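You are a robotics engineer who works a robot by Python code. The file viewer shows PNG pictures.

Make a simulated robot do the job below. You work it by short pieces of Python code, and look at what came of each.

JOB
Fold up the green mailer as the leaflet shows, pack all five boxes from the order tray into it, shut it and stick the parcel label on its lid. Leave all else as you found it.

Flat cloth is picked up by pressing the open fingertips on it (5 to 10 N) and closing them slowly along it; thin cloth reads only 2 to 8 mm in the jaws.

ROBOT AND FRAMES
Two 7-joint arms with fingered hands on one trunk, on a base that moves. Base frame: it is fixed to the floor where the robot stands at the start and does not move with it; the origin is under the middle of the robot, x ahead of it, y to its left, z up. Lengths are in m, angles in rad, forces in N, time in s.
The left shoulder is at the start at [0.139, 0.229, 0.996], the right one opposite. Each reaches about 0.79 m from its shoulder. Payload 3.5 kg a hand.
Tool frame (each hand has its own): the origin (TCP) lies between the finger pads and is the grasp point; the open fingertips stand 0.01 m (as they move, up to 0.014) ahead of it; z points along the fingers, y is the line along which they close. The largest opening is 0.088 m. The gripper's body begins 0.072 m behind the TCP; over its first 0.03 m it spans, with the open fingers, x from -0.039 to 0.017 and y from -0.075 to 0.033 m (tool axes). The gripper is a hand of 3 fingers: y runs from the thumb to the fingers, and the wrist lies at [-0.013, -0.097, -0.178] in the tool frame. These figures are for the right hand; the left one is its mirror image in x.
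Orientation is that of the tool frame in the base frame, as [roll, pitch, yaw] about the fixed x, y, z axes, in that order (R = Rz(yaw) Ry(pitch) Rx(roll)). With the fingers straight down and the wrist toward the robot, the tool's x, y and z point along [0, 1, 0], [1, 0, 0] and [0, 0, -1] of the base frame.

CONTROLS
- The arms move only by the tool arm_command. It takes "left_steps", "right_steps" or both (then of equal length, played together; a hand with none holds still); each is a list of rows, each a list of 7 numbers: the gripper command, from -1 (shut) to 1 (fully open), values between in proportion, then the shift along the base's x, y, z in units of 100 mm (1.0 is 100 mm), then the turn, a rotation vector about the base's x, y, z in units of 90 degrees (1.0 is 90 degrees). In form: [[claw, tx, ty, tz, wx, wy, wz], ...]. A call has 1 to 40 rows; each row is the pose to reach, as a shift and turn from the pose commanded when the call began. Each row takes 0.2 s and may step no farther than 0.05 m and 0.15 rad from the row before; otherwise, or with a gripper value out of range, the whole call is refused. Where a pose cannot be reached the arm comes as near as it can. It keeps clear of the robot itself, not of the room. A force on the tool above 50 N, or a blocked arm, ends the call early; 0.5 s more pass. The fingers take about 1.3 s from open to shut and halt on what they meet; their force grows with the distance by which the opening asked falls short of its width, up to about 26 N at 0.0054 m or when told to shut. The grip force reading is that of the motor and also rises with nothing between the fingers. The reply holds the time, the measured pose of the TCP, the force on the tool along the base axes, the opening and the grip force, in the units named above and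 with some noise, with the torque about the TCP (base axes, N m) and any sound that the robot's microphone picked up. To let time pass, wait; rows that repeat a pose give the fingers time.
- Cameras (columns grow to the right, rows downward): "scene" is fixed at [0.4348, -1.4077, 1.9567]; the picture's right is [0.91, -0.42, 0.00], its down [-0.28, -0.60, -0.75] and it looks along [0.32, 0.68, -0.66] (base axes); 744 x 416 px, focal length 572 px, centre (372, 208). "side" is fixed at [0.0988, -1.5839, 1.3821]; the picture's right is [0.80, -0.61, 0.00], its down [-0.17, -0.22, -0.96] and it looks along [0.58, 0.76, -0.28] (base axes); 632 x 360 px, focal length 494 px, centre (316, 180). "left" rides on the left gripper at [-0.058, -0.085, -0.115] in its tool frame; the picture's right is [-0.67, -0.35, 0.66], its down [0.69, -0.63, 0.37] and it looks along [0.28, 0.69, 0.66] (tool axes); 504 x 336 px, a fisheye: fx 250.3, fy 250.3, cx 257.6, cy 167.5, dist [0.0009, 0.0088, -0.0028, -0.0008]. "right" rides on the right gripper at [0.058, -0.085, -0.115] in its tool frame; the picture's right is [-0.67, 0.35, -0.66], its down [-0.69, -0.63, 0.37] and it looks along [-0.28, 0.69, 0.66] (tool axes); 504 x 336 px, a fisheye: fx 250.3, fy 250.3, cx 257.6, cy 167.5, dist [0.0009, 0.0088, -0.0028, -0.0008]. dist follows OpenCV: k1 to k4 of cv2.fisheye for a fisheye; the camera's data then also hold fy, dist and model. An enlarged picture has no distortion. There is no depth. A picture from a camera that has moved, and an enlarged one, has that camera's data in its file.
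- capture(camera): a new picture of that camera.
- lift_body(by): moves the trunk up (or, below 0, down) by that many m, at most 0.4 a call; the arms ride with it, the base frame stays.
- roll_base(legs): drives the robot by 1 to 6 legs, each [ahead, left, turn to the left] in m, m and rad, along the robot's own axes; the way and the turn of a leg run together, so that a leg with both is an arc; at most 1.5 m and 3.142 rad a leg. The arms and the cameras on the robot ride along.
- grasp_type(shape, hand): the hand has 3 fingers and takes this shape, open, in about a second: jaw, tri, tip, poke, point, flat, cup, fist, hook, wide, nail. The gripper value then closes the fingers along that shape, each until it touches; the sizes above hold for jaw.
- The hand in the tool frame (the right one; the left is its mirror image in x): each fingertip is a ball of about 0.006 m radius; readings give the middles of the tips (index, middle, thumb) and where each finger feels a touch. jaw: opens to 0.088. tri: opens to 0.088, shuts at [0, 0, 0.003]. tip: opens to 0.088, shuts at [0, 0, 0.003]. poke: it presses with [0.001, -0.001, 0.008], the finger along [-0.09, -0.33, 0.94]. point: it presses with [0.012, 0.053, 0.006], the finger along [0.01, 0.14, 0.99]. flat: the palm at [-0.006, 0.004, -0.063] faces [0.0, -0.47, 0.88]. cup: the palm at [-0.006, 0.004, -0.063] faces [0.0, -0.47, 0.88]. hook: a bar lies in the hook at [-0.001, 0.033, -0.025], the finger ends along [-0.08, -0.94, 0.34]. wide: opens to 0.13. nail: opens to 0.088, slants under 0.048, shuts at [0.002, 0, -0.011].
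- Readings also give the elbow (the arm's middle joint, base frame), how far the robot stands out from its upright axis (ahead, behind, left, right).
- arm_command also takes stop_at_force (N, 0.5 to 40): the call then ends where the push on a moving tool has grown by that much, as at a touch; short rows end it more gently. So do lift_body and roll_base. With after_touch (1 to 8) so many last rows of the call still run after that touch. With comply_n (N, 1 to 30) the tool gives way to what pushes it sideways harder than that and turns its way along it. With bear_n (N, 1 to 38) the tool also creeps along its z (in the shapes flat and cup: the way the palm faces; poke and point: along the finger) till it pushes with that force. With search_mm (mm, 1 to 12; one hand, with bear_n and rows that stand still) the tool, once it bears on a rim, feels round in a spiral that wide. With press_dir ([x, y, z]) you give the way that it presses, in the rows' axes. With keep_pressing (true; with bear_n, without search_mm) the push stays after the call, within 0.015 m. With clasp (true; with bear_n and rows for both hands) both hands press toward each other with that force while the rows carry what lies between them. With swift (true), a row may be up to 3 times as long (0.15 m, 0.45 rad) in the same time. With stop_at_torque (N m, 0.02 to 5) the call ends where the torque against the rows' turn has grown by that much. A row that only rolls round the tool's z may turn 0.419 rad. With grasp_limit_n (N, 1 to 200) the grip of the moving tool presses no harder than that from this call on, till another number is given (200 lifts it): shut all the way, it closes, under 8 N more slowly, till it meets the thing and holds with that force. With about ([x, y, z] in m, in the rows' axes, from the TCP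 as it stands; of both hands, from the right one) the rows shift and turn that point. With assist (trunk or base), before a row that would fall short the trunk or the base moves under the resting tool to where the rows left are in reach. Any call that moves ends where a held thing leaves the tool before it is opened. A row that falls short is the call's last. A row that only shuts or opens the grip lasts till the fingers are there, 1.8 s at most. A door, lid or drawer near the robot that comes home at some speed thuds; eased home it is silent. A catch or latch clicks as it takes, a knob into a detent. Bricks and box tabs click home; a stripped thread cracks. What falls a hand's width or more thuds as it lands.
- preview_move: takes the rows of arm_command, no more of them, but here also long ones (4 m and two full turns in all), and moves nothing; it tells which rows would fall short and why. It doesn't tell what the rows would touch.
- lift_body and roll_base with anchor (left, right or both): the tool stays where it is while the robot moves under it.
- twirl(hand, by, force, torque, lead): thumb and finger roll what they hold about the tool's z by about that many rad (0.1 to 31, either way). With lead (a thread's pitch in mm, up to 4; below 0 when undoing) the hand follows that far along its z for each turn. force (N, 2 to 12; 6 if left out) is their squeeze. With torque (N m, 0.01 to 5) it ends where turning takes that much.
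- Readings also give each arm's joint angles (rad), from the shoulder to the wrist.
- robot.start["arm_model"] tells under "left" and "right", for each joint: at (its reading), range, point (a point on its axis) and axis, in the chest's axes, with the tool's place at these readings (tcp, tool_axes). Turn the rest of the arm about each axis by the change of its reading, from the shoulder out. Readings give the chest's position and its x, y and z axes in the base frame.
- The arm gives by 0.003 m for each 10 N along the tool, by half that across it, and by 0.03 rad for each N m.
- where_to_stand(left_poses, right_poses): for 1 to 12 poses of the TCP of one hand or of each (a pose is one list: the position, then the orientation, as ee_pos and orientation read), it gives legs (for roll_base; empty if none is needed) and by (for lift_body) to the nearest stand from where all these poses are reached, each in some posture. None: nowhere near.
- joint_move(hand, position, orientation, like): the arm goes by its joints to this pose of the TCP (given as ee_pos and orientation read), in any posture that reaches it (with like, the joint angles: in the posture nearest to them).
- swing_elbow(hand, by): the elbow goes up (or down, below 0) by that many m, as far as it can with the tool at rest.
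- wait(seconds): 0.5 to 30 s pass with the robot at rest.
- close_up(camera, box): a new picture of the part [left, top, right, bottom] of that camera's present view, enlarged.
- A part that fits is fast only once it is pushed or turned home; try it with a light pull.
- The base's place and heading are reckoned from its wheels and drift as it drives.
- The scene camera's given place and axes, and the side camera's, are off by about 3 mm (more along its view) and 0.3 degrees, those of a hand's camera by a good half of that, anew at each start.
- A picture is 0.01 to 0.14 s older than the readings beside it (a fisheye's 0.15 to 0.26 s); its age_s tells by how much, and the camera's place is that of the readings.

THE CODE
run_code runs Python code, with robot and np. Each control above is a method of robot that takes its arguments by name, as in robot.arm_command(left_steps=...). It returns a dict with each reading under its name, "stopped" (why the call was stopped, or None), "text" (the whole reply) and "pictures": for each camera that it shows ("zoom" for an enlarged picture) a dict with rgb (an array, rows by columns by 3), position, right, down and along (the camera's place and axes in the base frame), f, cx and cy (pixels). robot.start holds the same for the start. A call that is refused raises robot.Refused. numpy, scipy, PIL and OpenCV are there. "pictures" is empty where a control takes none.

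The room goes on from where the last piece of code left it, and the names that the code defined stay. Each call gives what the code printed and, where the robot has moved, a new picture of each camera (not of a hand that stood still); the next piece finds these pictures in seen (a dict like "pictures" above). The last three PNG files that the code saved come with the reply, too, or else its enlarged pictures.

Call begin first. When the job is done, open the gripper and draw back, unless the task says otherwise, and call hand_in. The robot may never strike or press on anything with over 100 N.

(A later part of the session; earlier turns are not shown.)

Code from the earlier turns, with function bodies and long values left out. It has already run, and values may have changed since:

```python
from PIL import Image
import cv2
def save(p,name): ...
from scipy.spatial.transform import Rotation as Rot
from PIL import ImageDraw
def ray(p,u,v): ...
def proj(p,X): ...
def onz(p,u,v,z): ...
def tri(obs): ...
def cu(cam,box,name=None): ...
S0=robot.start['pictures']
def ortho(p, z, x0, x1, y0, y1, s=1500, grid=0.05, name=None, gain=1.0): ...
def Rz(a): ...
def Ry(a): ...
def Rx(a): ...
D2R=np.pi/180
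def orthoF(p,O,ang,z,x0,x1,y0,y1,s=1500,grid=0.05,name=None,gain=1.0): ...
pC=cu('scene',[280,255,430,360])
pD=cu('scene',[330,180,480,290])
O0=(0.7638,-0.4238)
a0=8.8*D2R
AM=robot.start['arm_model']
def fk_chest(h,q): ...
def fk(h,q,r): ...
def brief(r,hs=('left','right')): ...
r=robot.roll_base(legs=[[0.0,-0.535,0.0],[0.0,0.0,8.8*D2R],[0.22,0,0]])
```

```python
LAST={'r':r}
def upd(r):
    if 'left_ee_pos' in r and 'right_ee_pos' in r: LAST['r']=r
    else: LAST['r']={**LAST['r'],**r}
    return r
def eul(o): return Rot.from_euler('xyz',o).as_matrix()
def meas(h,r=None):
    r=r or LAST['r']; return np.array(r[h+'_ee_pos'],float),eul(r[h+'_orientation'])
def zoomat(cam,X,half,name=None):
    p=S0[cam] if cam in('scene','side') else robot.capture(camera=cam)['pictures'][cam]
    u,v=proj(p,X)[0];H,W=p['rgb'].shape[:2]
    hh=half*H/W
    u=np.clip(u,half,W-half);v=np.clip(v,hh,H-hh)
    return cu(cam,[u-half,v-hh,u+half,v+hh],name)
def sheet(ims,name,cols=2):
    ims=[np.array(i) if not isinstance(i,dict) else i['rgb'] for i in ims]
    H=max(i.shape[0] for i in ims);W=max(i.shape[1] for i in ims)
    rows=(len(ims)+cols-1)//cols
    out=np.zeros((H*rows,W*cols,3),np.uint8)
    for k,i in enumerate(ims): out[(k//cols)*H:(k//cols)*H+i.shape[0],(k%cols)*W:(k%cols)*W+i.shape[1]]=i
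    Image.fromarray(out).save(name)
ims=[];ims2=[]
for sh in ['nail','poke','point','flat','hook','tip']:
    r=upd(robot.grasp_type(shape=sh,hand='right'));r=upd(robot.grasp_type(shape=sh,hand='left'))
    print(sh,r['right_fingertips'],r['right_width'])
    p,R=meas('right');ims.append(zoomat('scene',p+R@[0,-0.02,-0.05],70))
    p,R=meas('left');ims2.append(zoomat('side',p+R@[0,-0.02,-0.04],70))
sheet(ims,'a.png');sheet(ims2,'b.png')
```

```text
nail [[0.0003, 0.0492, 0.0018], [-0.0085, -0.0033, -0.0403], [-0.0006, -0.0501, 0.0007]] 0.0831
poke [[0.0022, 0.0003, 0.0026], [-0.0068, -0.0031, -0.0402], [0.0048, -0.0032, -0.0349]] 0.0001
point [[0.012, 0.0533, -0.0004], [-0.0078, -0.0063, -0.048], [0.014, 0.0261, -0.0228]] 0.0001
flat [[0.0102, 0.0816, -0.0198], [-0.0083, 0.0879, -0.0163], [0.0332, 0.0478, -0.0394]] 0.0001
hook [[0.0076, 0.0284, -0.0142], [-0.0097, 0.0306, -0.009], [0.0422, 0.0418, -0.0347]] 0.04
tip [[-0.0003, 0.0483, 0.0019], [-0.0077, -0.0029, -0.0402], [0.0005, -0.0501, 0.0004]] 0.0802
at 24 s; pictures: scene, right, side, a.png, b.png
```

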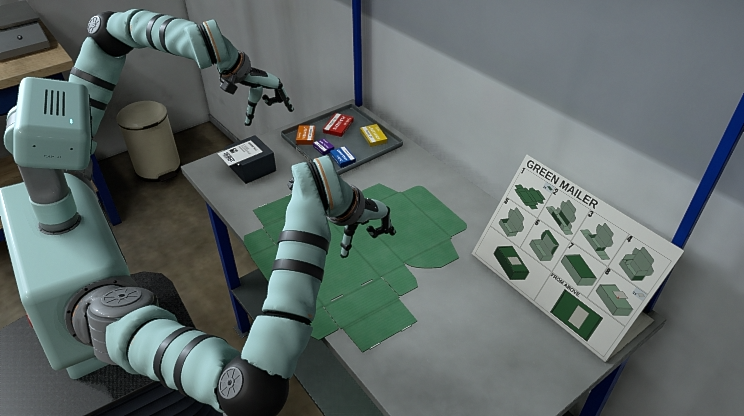

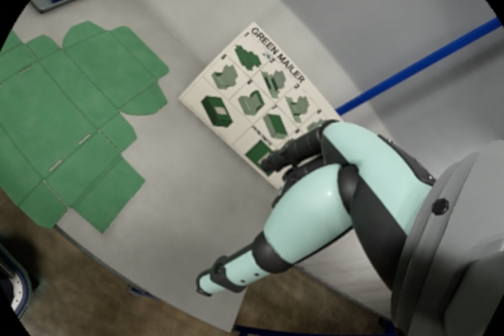

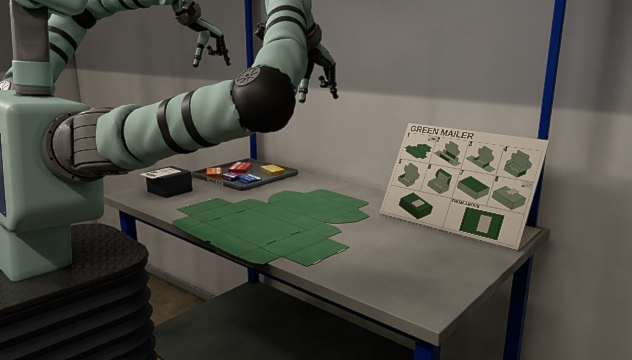

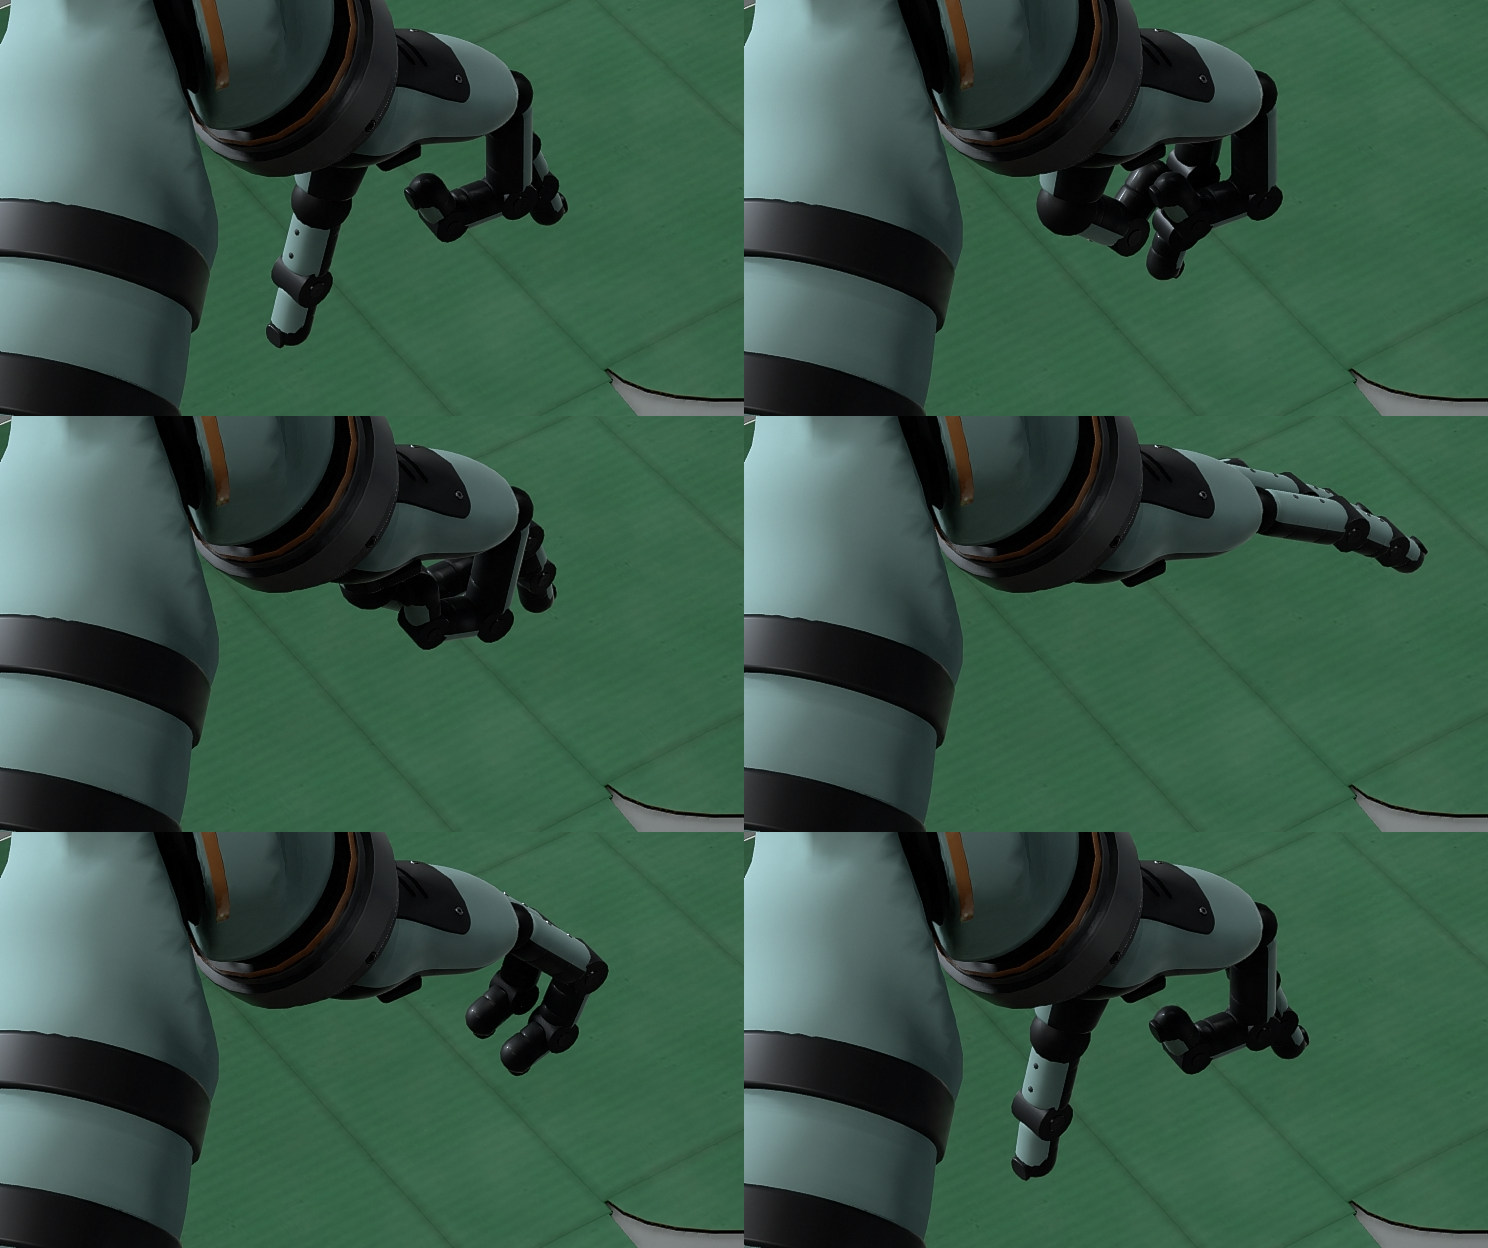

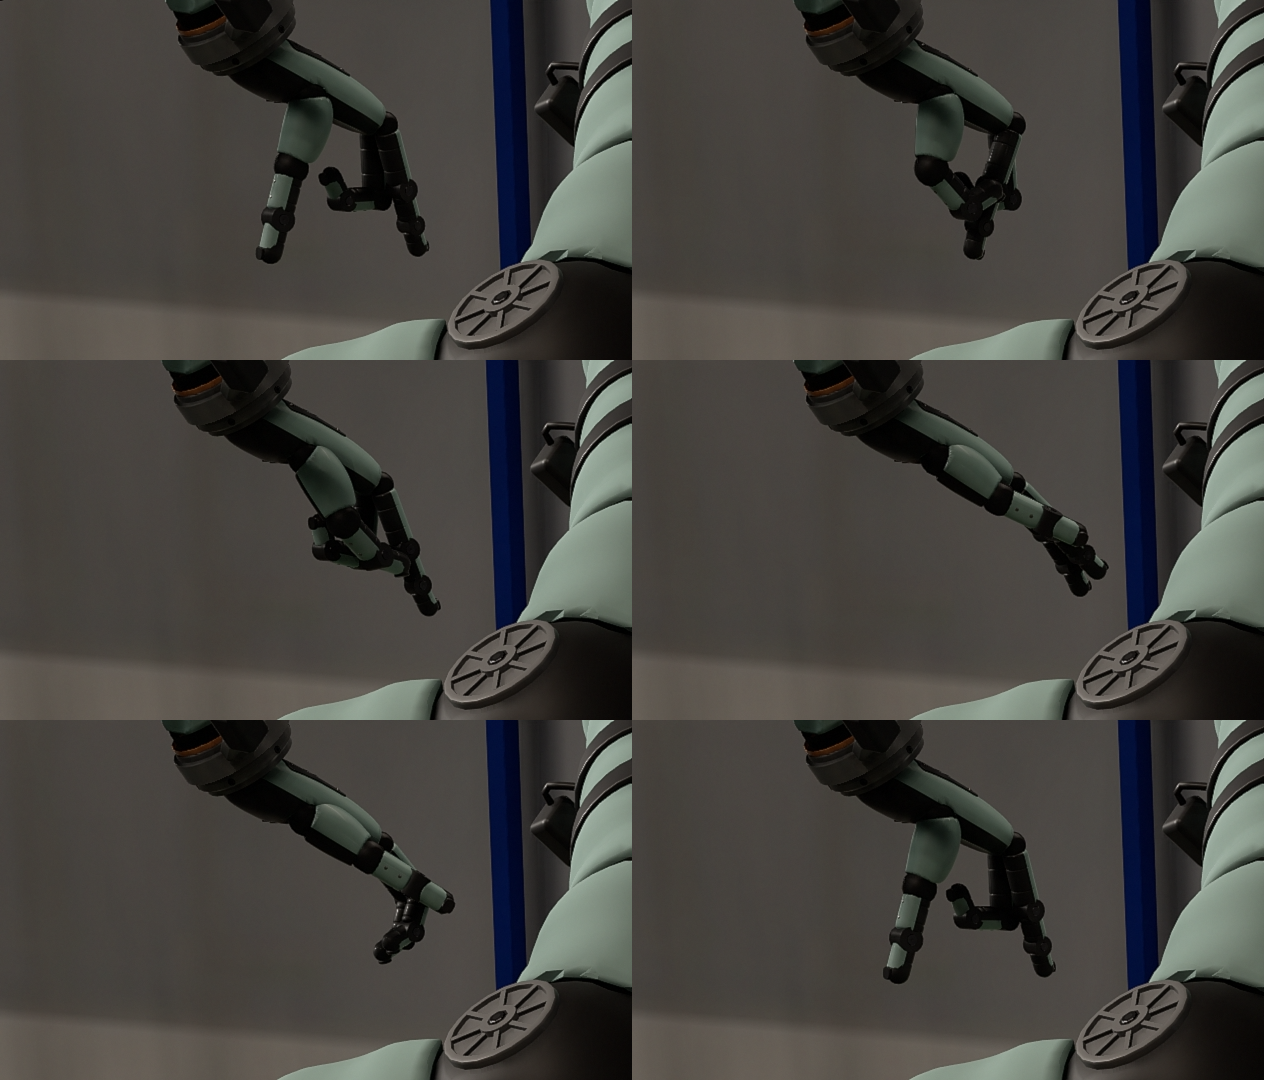

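```python
GRIP={'left':1.0,'right':1.0}
SHAPE={'left':'tip','right':'tip'}
WO=np.array([0.7638,-0.4238,0.855]);WR=Rz(8.8*D2R)
def w2b(p): return np.array(p,float)@WR.T+WO
def b2w(p): return (np.array(p,float)-WO)@WR
R0=np.array([[0,1,0],[1,0,0],[0,0,-1.]]).T
def ori(yaw=0,pitch=0,roll=0): return Rz(yaw*D2R)@Ry(-pitch*D2R)@Rx(roll*D2R)@R0
def measW(h,r=None):
    p,R=meas(h,r);return b2w(p),WR.T@R
def unori(R):
    y,p,r_=Rot.from_matrix(R@R0.T).as_euler('ZYX',degrees=True);return np.array([y,-p,r_])
def tipsW(h,r=None):
    r=r or LAST['r'];p,R=measW(h,r);return np.array(r[h+'_fingertips'])@R.T+p
def st(r=None,hs=('left','right')):
    r=r or LAST['r']
    s='t=%.1f stop=%s'%(r['time_s'],r['stopped'])
    for h in hs:
        p,R=measW(h,r)
        s+='\n %s p=%s o=%s F=%s w=%.4f g=%.1f tip0=%s'%(h[0],p,np.round(unori(R),1),np.round(np.array(r[h+'_wrist_force'])@WR,1),r[h+'_width'],r[h+'_gripper_force'],tipsW(h,r)[0])
    ex=[l for l in r['text'].split('\n') if not any(l.startswith(k) for k in ['time_s','left_ee','left_ori','left_wrist','left_mom','left_wid','left_grip','left_shape','left_fingertips','left_joint','left_elbow','right_ee','right_ori','right_wrist','right_mom','right_wid','right_grip','right_shape','right_fingertips','right_joint','right_elbow','trunk travel','robot x','stands out','chest'])]
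    print(s+(''.join('\n  > '+l for l in ex if l.strip())))
def interp(a,b,t):
    dR=Rot.from_matrix(b[1]@a[1].T).as_rotvec()
    return (a[0]+(b[0]-a[0])*t,Rot.from_rotvec(dR*t).as_matrix()@a[1],a[2]+(b[2]-a[2])*t)
def norm_wp(h,wps):
    p,R=measW(h);cur=(p,R,GRIP[h]);out=[cur]
    for w in wps:
        w=list(w)+[None]*(3-len(w))
        cur=(cur[0] if w[0] is None else np.array(w[0],float),cur[1] if w[1] is None else w[1],cur[2] if w[2] is None else w[2]);out.append(cur)
    return out
def dense(paths,step,ang):
    n=len(next(iter(paths.values())));out={h:[] for h in paths}
    for i in range(1,n):
        k=1
        for h,P in paths.items():
            k=max(k,int(np.ceil(np.linalg.norm(P[i][0]-P[i-1][0])/step-1e-6)),int(np.ceil(Rot.from_matrix(P[i][1]@P[i-1][1].T).magnitude()/ang-1e-6)))
        for h,P in paths.items():
            out[h]+=[interp(P[i-1],P[i],(j+1)/k) for j in range(k)]
    return out
def rows_of(h,L):
    p,R=measW(h)
    return [[float(np.clip(g,-1,1))]+[float(x) for x in (WR@(q-p))*10]+[float(x) for x in WR@Rot.from_matrix(Q@R.T).as_rotvec()/(np.pi/2)] for q,Q,g in L]
def mv(L=None,R=None,step=0.03,ang=0.12,quiet=False,hold=0,**kw):
    paths={}
    if L is not None: paths['left']=norm_wp('left',L)
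    if R is not None: paths['right']=norm_wp('right',R)
    D=dense(paths,step,ang)
    for h in D: D[h]+=[D[h][-1]]*hold
    n=len(next(iter(D.values())));nch=int(np.ceil(n/40));per=int(np.ceil(n/nch))
    for i in range(0,n,per):
        args={h+'_steps':rows_of(h,D[h][i:i+per]) for h in D}
        r=upd(robot.arm_command(**args,**kw))
        for h in D: GRIP[h]=D[h][min(i+per,n)-1][2]
        if r['stopped']: break
    if not quiet: st(r,tuple(D))
    return r
def mv1(h,w,**kw): return mv(L=w,**kw) if h=='left' else mv(R=w,**kw)
def pv(L=None,R=None,step=0.1,ang=0.4):
    paths={}
    if L is not None: paths['left']=norm_wp('left',L)
    if R is not None: paths['right']=norm_wp('right',R)
    D=dense(paths,step,ang)
    r=robot.preview_move(**{h+'_steps':rows_of(h,D[h][:40]) for h in D});print(len(next(iter(D.values()))),'rows:',r['text']);return r
def shape(h,s):
    r=upd(robot.grasp_type(shape=s,hand=h));GRIP[h]=1.0;SHAPE[h]=s;return r
def g_of(w): return float(np.clip(w/0.088*2-1,-1,1))
def toolview(h,cam,plane,name=None,s=3000):
    p,R=meas(h);z=zoomat(cam,p+R@[0,-0.01,-0.07],90)
    a=np.arange(-0.14,0.11,1/s);b=np.arange(-0.22,0.03,1/s)
    B,A=np.meshgrid(b,a,indexing='ij')
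    P=np.c_[np.zeros(A.size),A.ravel(),B.ravel()] if plane=='yz' else np.c_[A.ravel(),np.zeros(A.size),B.ravel()]
    uv=proj(z,P@R.T+p).reshape(*A.shape,2).astype(np.float32)
    im=np.clip(cv2.remap(z['rgb'],uv[...,0],uv[...,1],cv2.INTER_CUBIC)*1.6,0,255).astype(np.uint8)
    I=Image.fromarray(im);D=ImageDraw.Draw(I)
    for x in np.arange(-0.14,0.11,0.02):
        D.text(((x+0.14)*s,0),'%d'%round(x*1000),fill=(255,255,0))
        for y in np.arange(-0.22,0.03,0.02):
            u=(x+0.14)*s;v=(y+0.22)*s;D.line([u-2,v,u+2,v],fill=(255,255,0));D.line([u,v-2,u,v+2],fill=(255,255,0))
            if x==-0.14:D.text((2,v),'%d'%round(y*1000),fill=(255,255,0))
    for t in LAST['r'][h+'_fingertips']:
        u=((t[1] if plane=='yz' else t[0])+0.14)*s;v=(t[2]+0.22)*s;D.ellipse([u-0.006*s,v-0.006*s,u+0.006*s,v+0.006*s],outline=(255,0,0))
    return I
mv(L=[([-0.05,0.03,0.33],ori(-35))],R=[([-0.02,-0.40,0.22],ori(0))])
ims=[]
for sh in ['poke','point','flat','nail']:
    shape('left',sh)
    if sh=='nail': mv(L=[(None,None,g_of(0.03))],quiet=True)
    ims.append(toolview('left','side','yz'))
shape('left','jaw');ims.append(toolview('left','side','yz'));mv(L=[(None,None,-1)],quiet=True);ims.append(toolview('left','side','yz'))
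sheet(ims[:4],'a.png');sheet(ims[4:],'b.png')
```

```text
t=28.1 stop=None
 l p=[-0.0527  0.0302  0.3307] o=[-34.7   0.    0.2] F=[-0.1 -0.6 -0.2] w=0.0856 g=0.0 tip0=[-0.0137  0.0037  0.3279]
 r p=[-0.0221 -0.3987  0.2224] o=[ 0.1  0.  -0.1] F=[-0.1 -0.1  0.1] w=0.0802 g=0.1 tip0=[ 0.0262 -0.3989  0.2205]
  > left joints allow a turn about the tool's z of: [1.396, -1.92]
  > right joints allow a turn about the tool's z of: [1.571, -1.745]
at 45 s; pictures: scene, right, left, side, a.png, b.png
```

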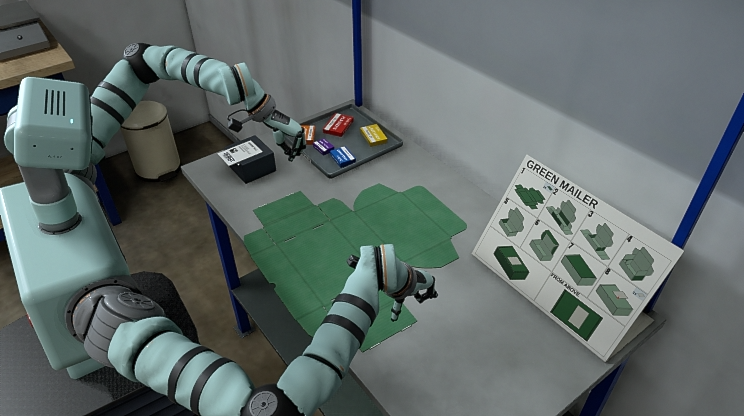

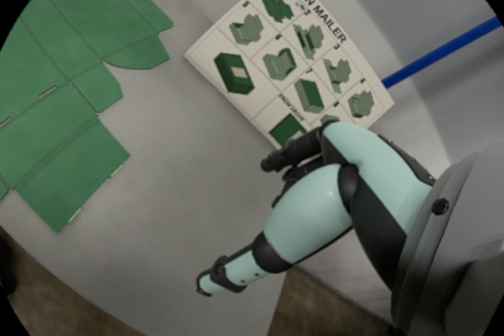

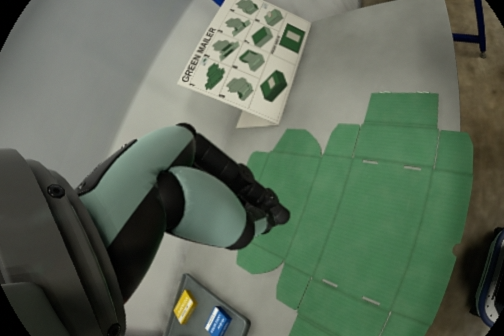

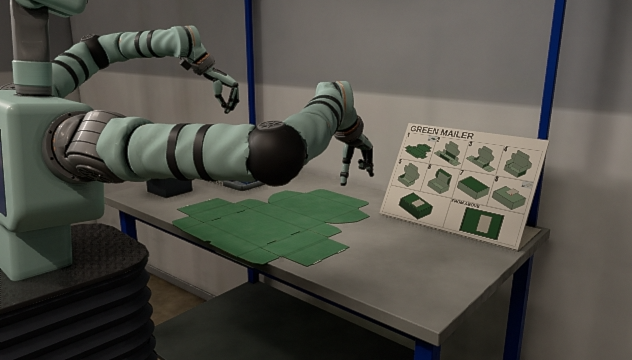

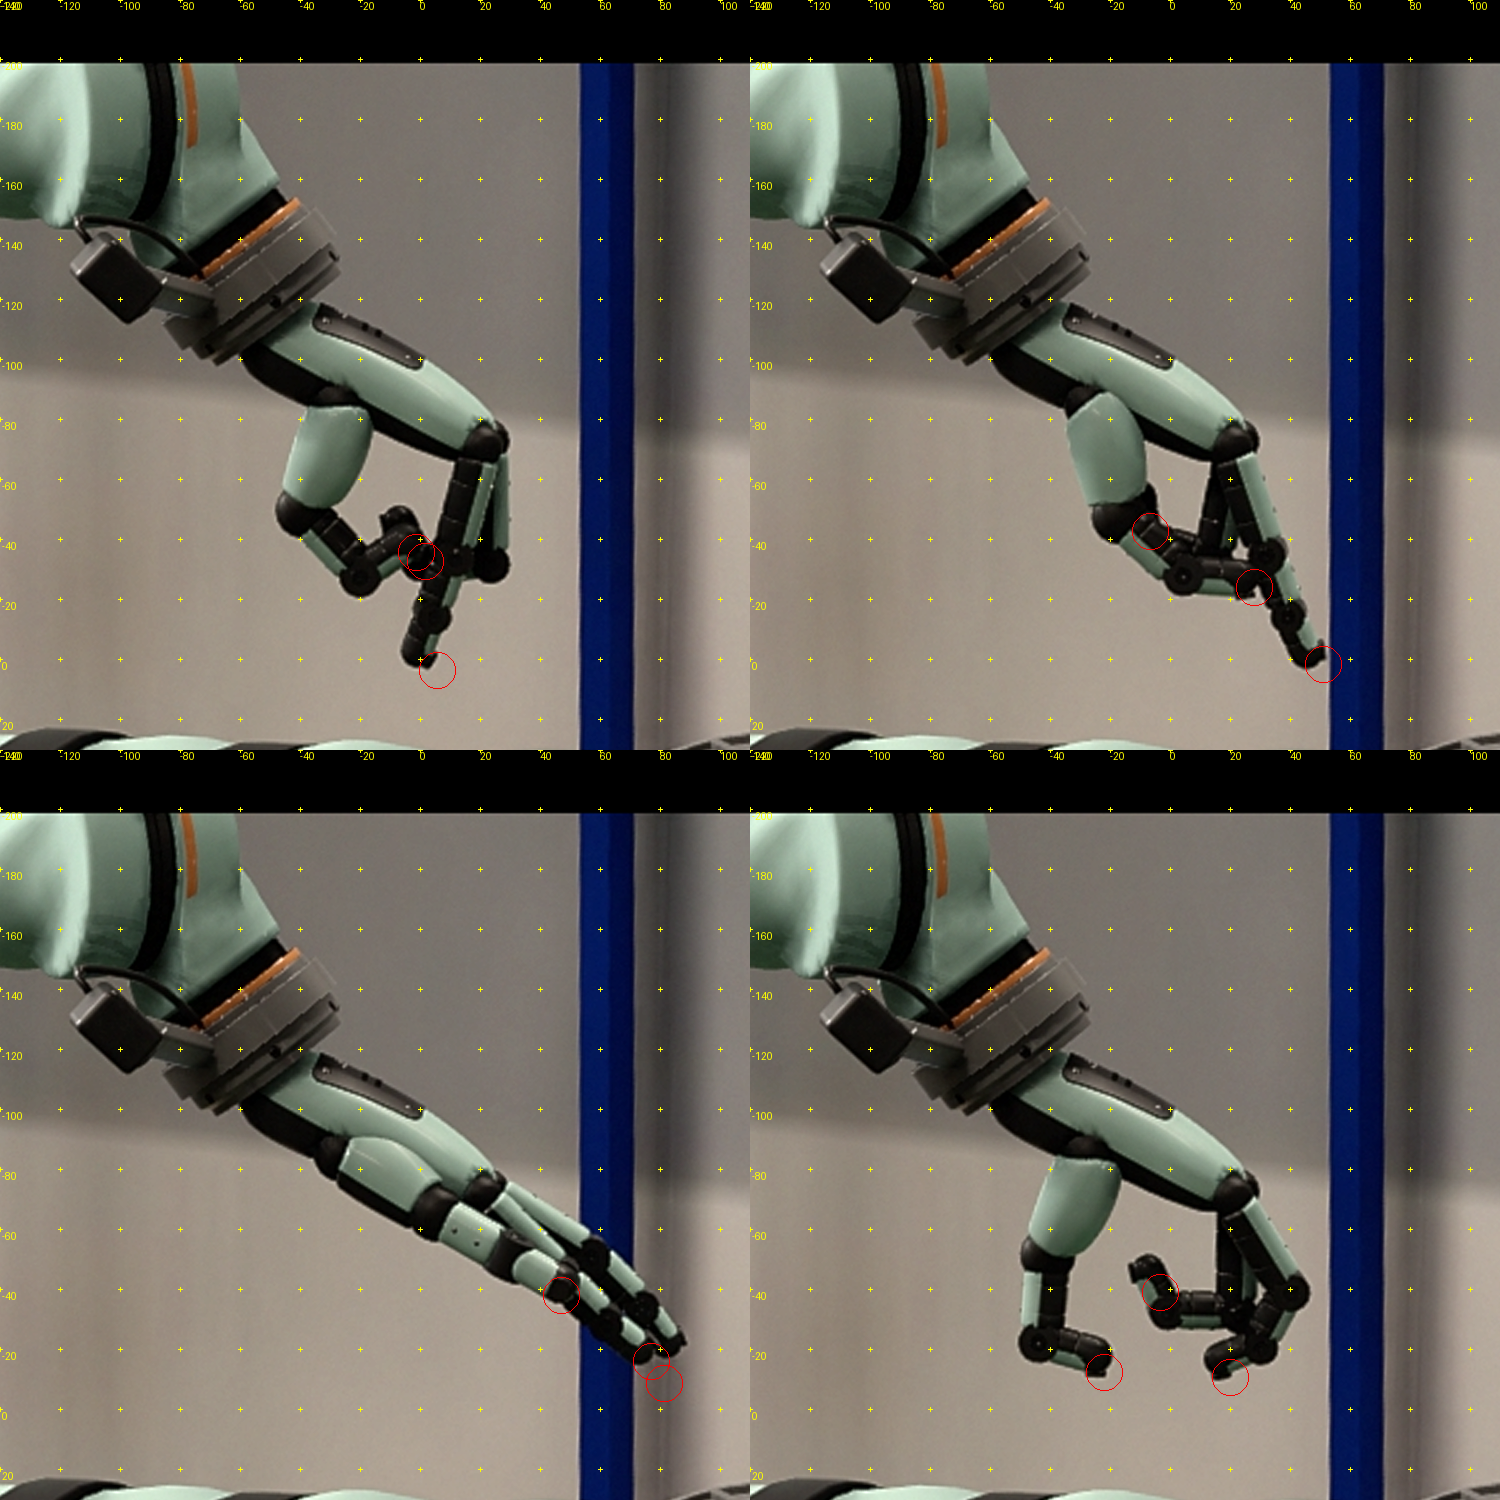

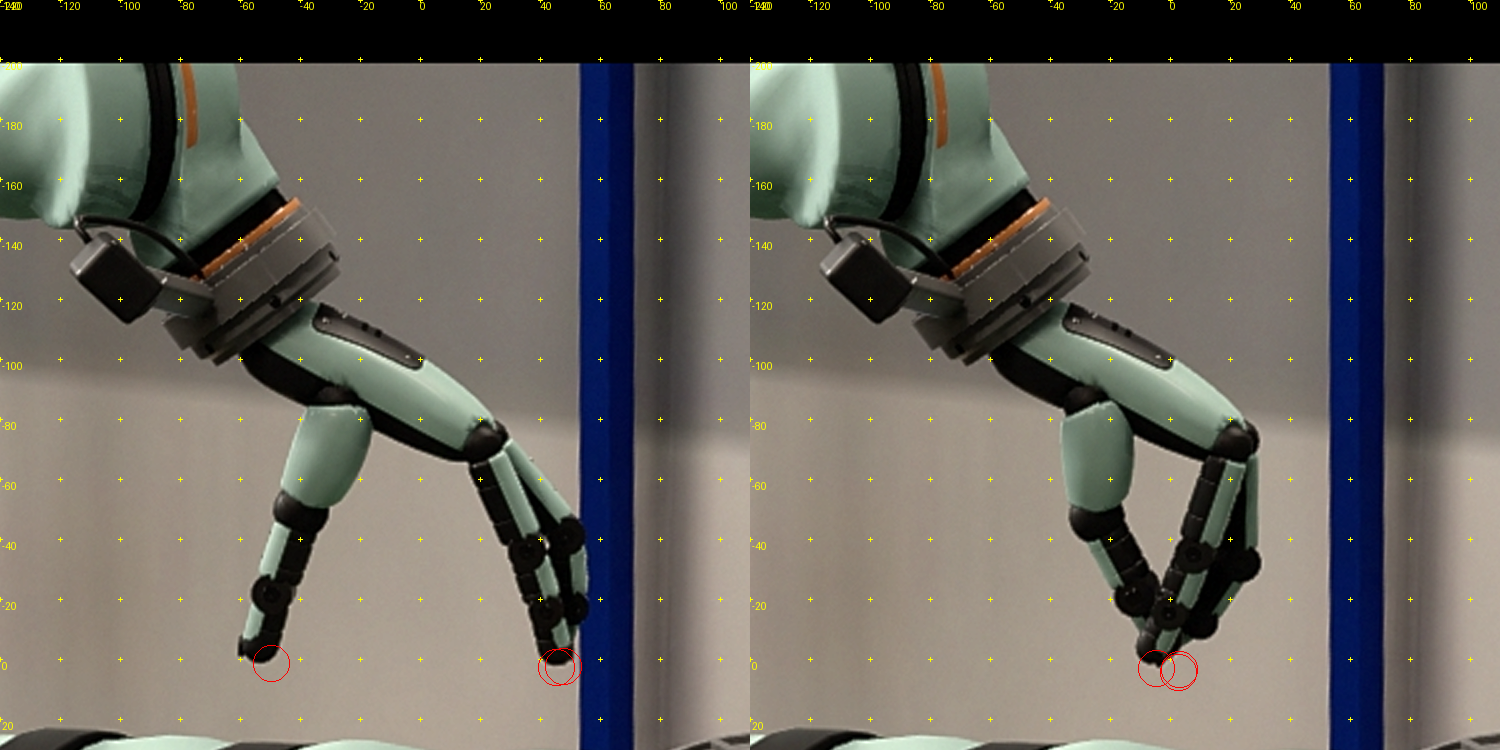

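```python
shape('left','poke')
mv(R=[([-0.20,-0.42,0.10],ori(0))],quiet=True)
def tipzoom(cam,X,half=30):
    z=zoomat(cam,X,half);u,v=proj(z,X)[0]
    im=np.clip(z['rgb']*1.7,0,255).astype(np.uint8)
    M=np.float32([[1,0,130-u],[0,1,130-v]]);im=cv2.warpAffine(im,M,(260,260))
    I=Image.fromarray(im);D=ImageDraw.Draw(I);rr=0.006*z['f']/np.linalg.norm(X-z['position'])
    D.ellipse([130-rr,130-rr,130+rr,130+rr],outline=(255,0,0))
    for k in range(0,260,20): D.line([k+10,0,k+10,5],fill=(255,255,0));D.line([0,k+10,5,k+10],fill=(255,255,0))
    return I,z,(u,v)
CAL=[];ims=[];HV=[]
for P in [[-0.1,0.22,0.03],[0.15,0.15,0.03],[0.12,-0.12,0.03],[-0.1,-0.12,0.03],[0.0,0.0,0.15]]:
    mv(L=[(P,ori(-40))],quiet=True,hold=2)
    X=w2b(tipsW('left')[0]);print(tipsW('left')[0])
    for cam in['scene','side']:
        I,z,uv=tipzoom(cam,X);ims.append(I);CAL.append((cam,X,z,uv))
    HV.append(('left',meas('left'),robot.capture(camera='left')['pictures']['left']))
sheet(ims[0::2]+ims[1::2],'a.png',5)
sheet([x[2] for x in HV],'b.png',3)
```

```text
[-0.1027  0.2175  0.0282]
[0.1445 0.1504 0.0282]
[0.1266 0.0048 0.0268]
[-0.1035 -0.1209  0.0315]
[-0.0036 -0.0022  0.1442]
at 74 s; pictures: scene, right, left, side, a.png, b.png
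```

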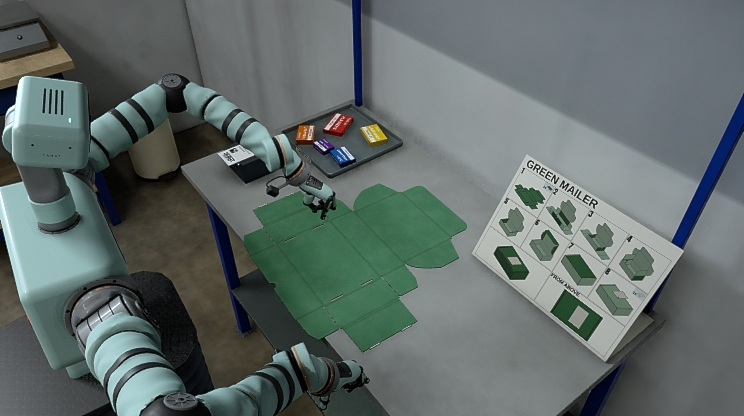

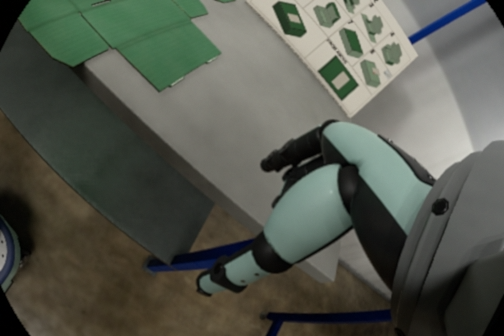

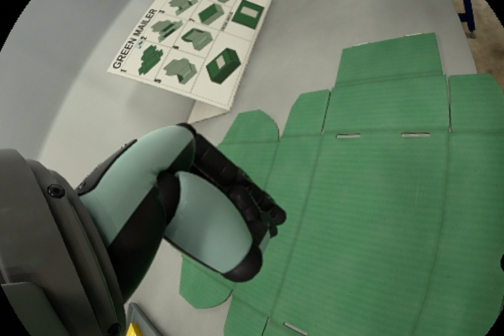

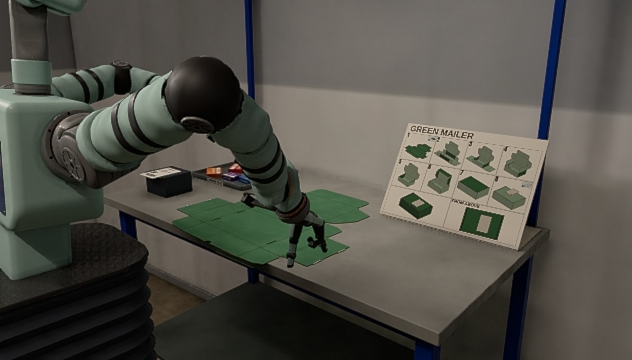

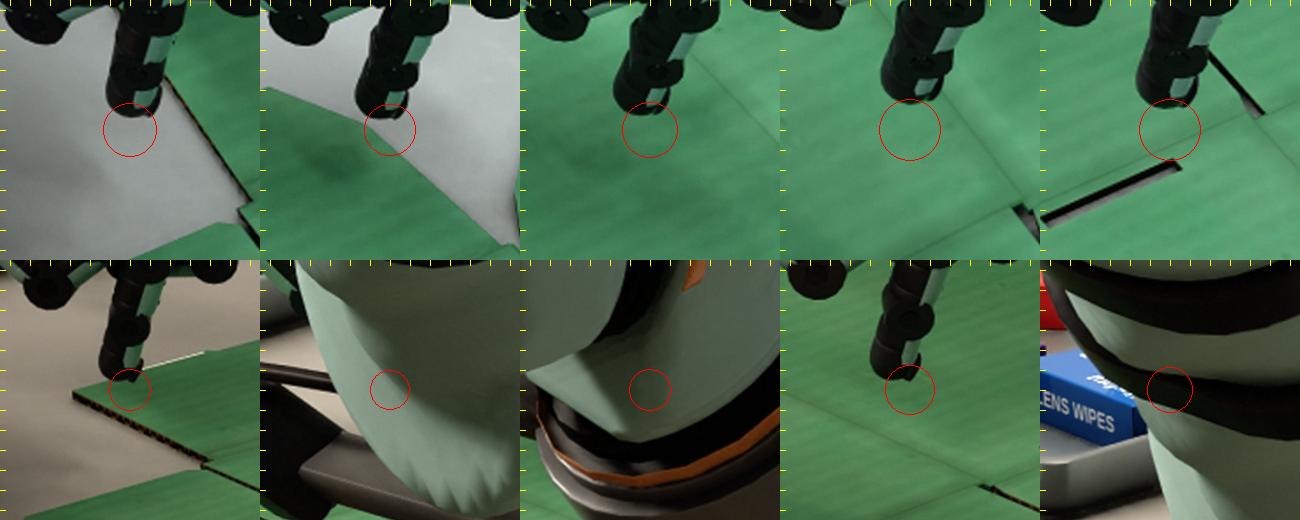

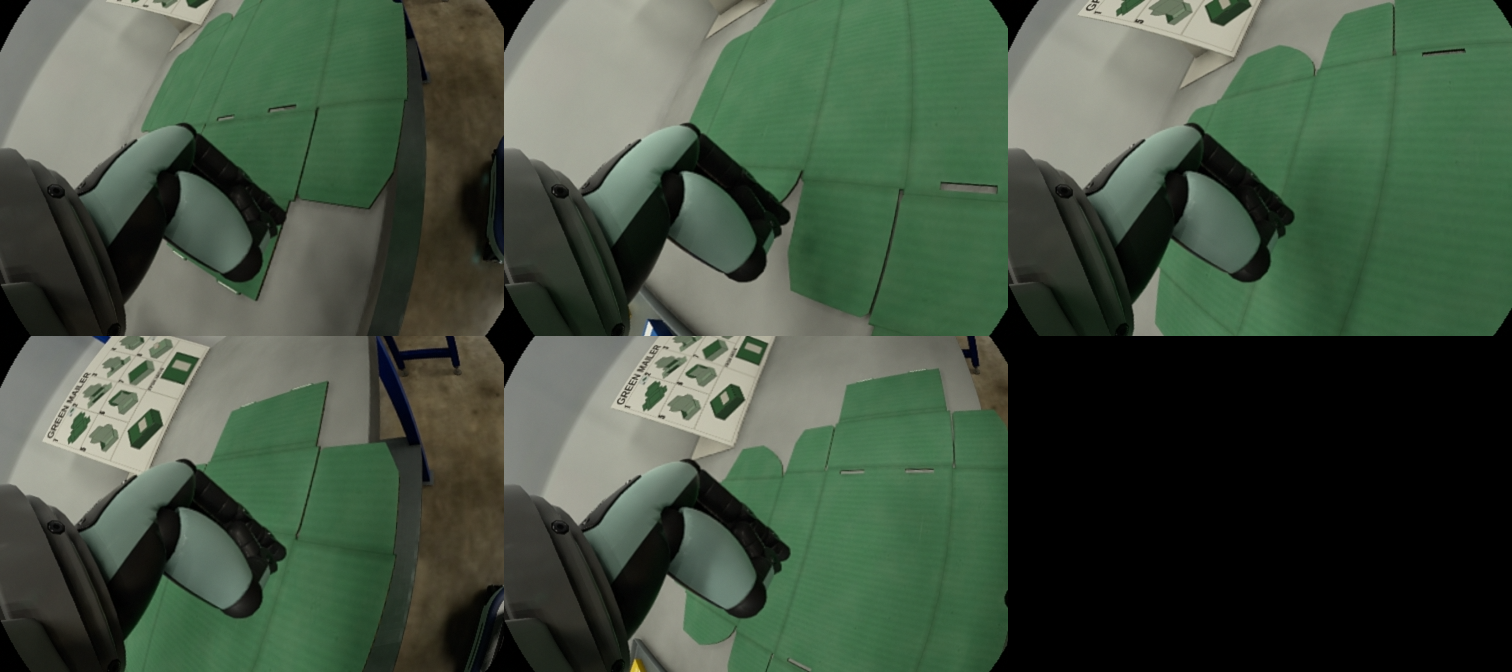

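```python
mv(L=[([0,0.03,0.03],ori(-40))],quiet=True)
r=mv(L=[([0,0.03,-0.005],ori(-40))],step=0.003,stop_at_force=2.5)
r=upd(robot.wait(seconds=0.6));st(r,['left']);print(r['text'])
X=w2b(tipsW('left')[0])
ims=[tipzoom(c,X)[0] for c in['scene','side']]
z=zoomat('left',X,60);I=Image.fromarray(z['rgb']);D=ImageDraw.Draw(I)
for t in tipsW('left'):
    u,v=proj(z,w2b(t))[0];rr=0.006*z['f']/np.linalg.norm(w2b(t)-z['position']);D.ellipse([u-rr,v-rr,u+rr,v+rr],outline=(255,0,0))
sheet(ims+[I],'a.png',3)
```

```text
t=80.2 stop=stopped in row 10 (left hand): the force on the tool changed by as much as was asked; the commanded pose now lies on the row's line, as far along as the tool got
 l p=[0.0008 0.0313 0.0073] o=[-40.1  -0.3   0. ] F=[0.4 0.4 0. ] w=0.0000 g=0.1 tip0=[-0.0015  0.0296  0.0055]
  > left joints allow a turn about the tool's z of: [0.0, -1.92]
  > stopped in row 10 (left hand): the force on the tool changed by as much as was asked; the commanded pose now lies on the row's line, as far along as the tool got
t=81.1 stop=None
 l p=[0.0006 0.0314 0.0075] o=[-40.1  -0.1  -0. ] F=[ 0.2 -0.2 -0.9] w=0.0000 g=0.0 tip0=[-0.0017  0.0296  0.0057]
  > left_mean force: [0.15, -0.18, 0.45]
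  > right_mean force: [0.02, 0.21, -0.15]
time_s: 81.1
left_ee_pos: [0.7596, -0.3927, 0.8625]
left_orientation: [-3.139, 0.0, 1.024]
left_wrist_force: [0.2, -0.2, -0.9]
left_mean force: [0.15, -0.18, 0.45]
left_moment: [-0.02, 0.03, -0.01]
left_width: 0.0
left_gripper_force: 0.0
left_shape: poke
left_fingertips: [[-0.0028, -0.0006, 0.0018], [0.008, -0.0033, -0.0397], [-0.0048, -0.0035, -0.0347]]
left_joint angles: [1.457, 0.702, -1.709, 1.48, 1.208, -0.604, 0.918]
left_elbow: [0.5112, -0.1449, 1.1794]
right_ee_pos: [0.6319, -0.8679, 0.9546]
right_orientation: [-3.141, -0.003, 1.727]
right_wrist_force: [0.2, 0.0, -0.2]
right_mean force: [0.02, 0.21, -0.15]
right_moment: [0.02, 0.02, 0.04]
right_width: 0.0802
right_gripper_force: 0.0
right_shape: tip
right_fingertips: [[-0.0003, 0.0483, 0.0019], [-0.0077, -0.0029, -0.0402], [0.0005, -0.0501, 0.0004]]
right_joint angles: [0.367, 2.014, -0.81, 2.318, 0.909, -0.559, 1.384]
right_elbow: [0.3525, -1.026, 1.3128]
trunk travel left (down, up): [-0.275, 0.18]
robot x, y, heading: [0.218, -0.5204, 0.137]
stands out: [0.593, 0.25, 0.408, 0.595]
chest position: [0.2164, -0.5223, 1.2]
chest axes: [[0.9869, 0.1345, -0.0893], [-0.135, 0.9908, 0.0011], [0.0886, 0.011, 0.996]]
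at 83 s; pictures: scene, left, side, a.png
```

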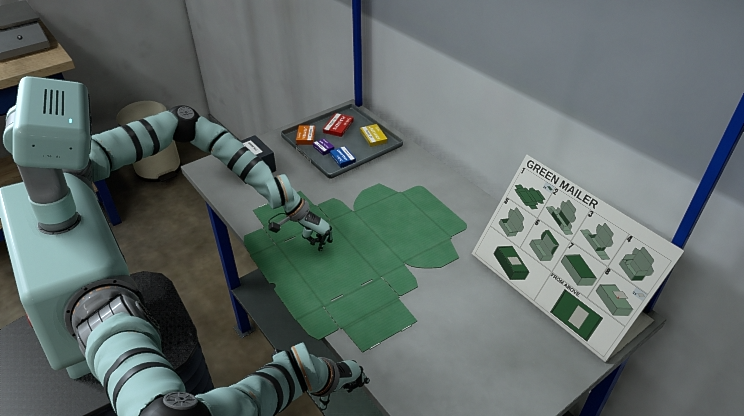

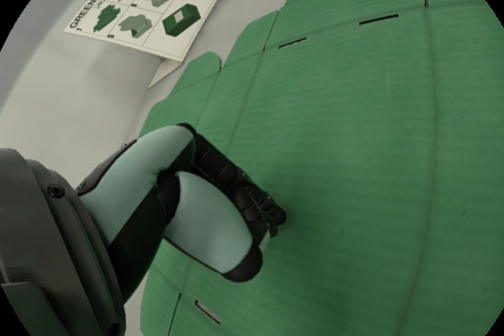

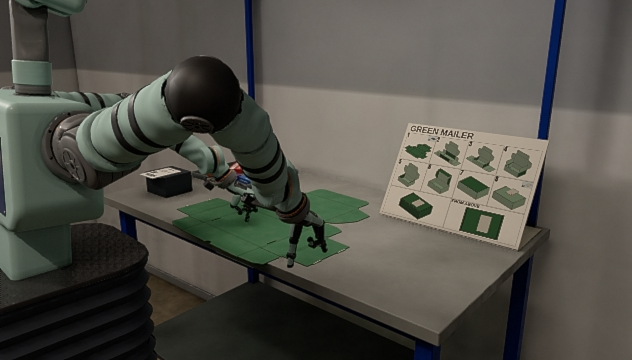

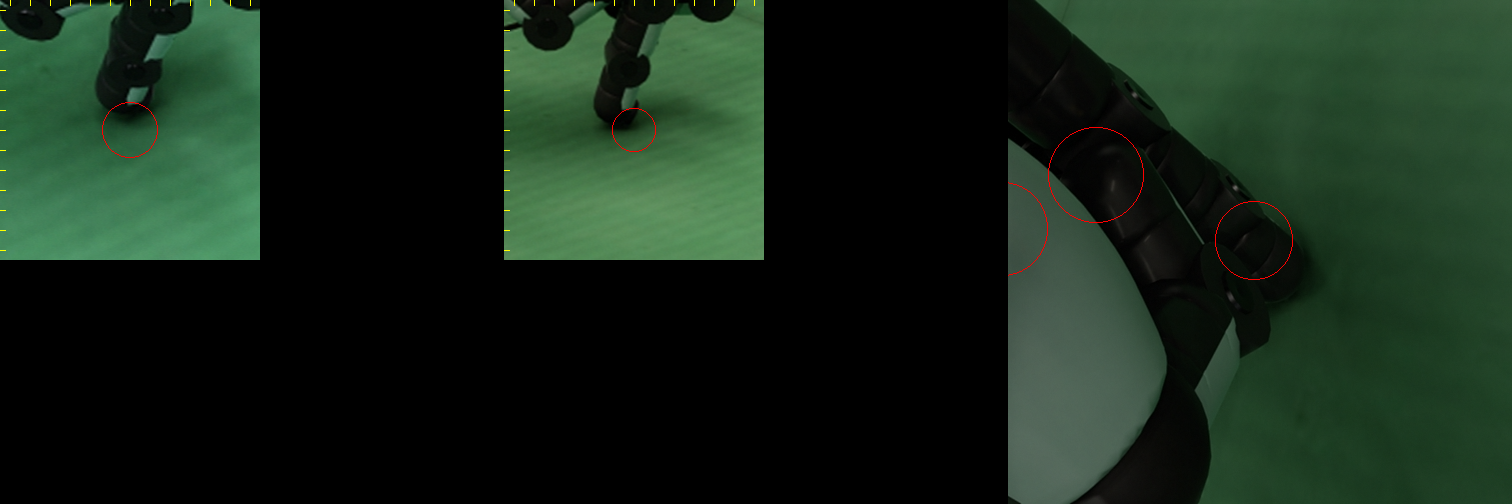

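```python
mv(L=[([-0.05,0.1,0.12],ori(-20))],R=[([-0.2,-0.42,0.14],ori(0))],quiet=True)
r=upd(robot.roll_base(legs=[[0.08,0.01,0.0]]));print(r['robot x, y, heading'],r['stopped'])
shape('right','poke')
mv(R=[([-0.05,-0.45,0.10],ori(0))],quiet=True)
CAL=[];ims=[];HV=[]
for P in [[-0.1,0.22,0.03],[0.15,0.1,0.03],[-0.1,-0.12,0.03],[0.0,0.0,0.2]]:
    mv(L=[(P,ori(-40))],quiet=True,hold=2);mv(L=[(P,ori(-40))],quiet=True,hold=2)
    X=w2b(tipsW('left')[0]);print(tipsW('left')[0])
    for cam in['scene','side']:
        I,z,uv=tipzoom(cam,X);ims.append(I);CAL.append((cam,X,z,uv))
    HV.append(('left',meas('left'),robot.capture(camera='left')['pictures']['left']))
mv(L=[([0,0.3,0.2],ori(-20))],quiet=True)
for P in [[-0.05,-0.35,0.03],[0.15,-0.2,0.03],[-0.05,-0.1,0.15]]:
    mv(R=[(P,ori(10))],quiet=True,hold=2);mv(R=[(P,ori(10))],quiet=True,hold=2)
    X=w2b(tipsW('right')[0]);print(tipsW('right')[0])
    for cam in['scene','side']:
        I,z,uv=tipzoom(cam,X);ims.append(I);CAL.append((cam,X,z,uv))
    HV.append(('right',meas('right'),robot.capture(camera='right')['pictures']['right']))
sheet(ims[0::2]+ims[1::2],'a.png',7)
sheet([x[2] for x in HV],'b.png',3)
```

```text
[0.2969, -0.4985, 0.132] None
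[-0.102   0.2179  0.0277]
[0.1485 0.1007 0.0293]
[-0.1018 -0.1232  0.0283]
[-0.0025 -0.0012  0.1984]
[-0.0495 -0.3484  0.0276]
[ 0.1518 -0.1989  0.0269]
[-0.0495 -0.0953  0.1467]
at 118 s; pictures: scene, right, left, side, a.png, b.png
```

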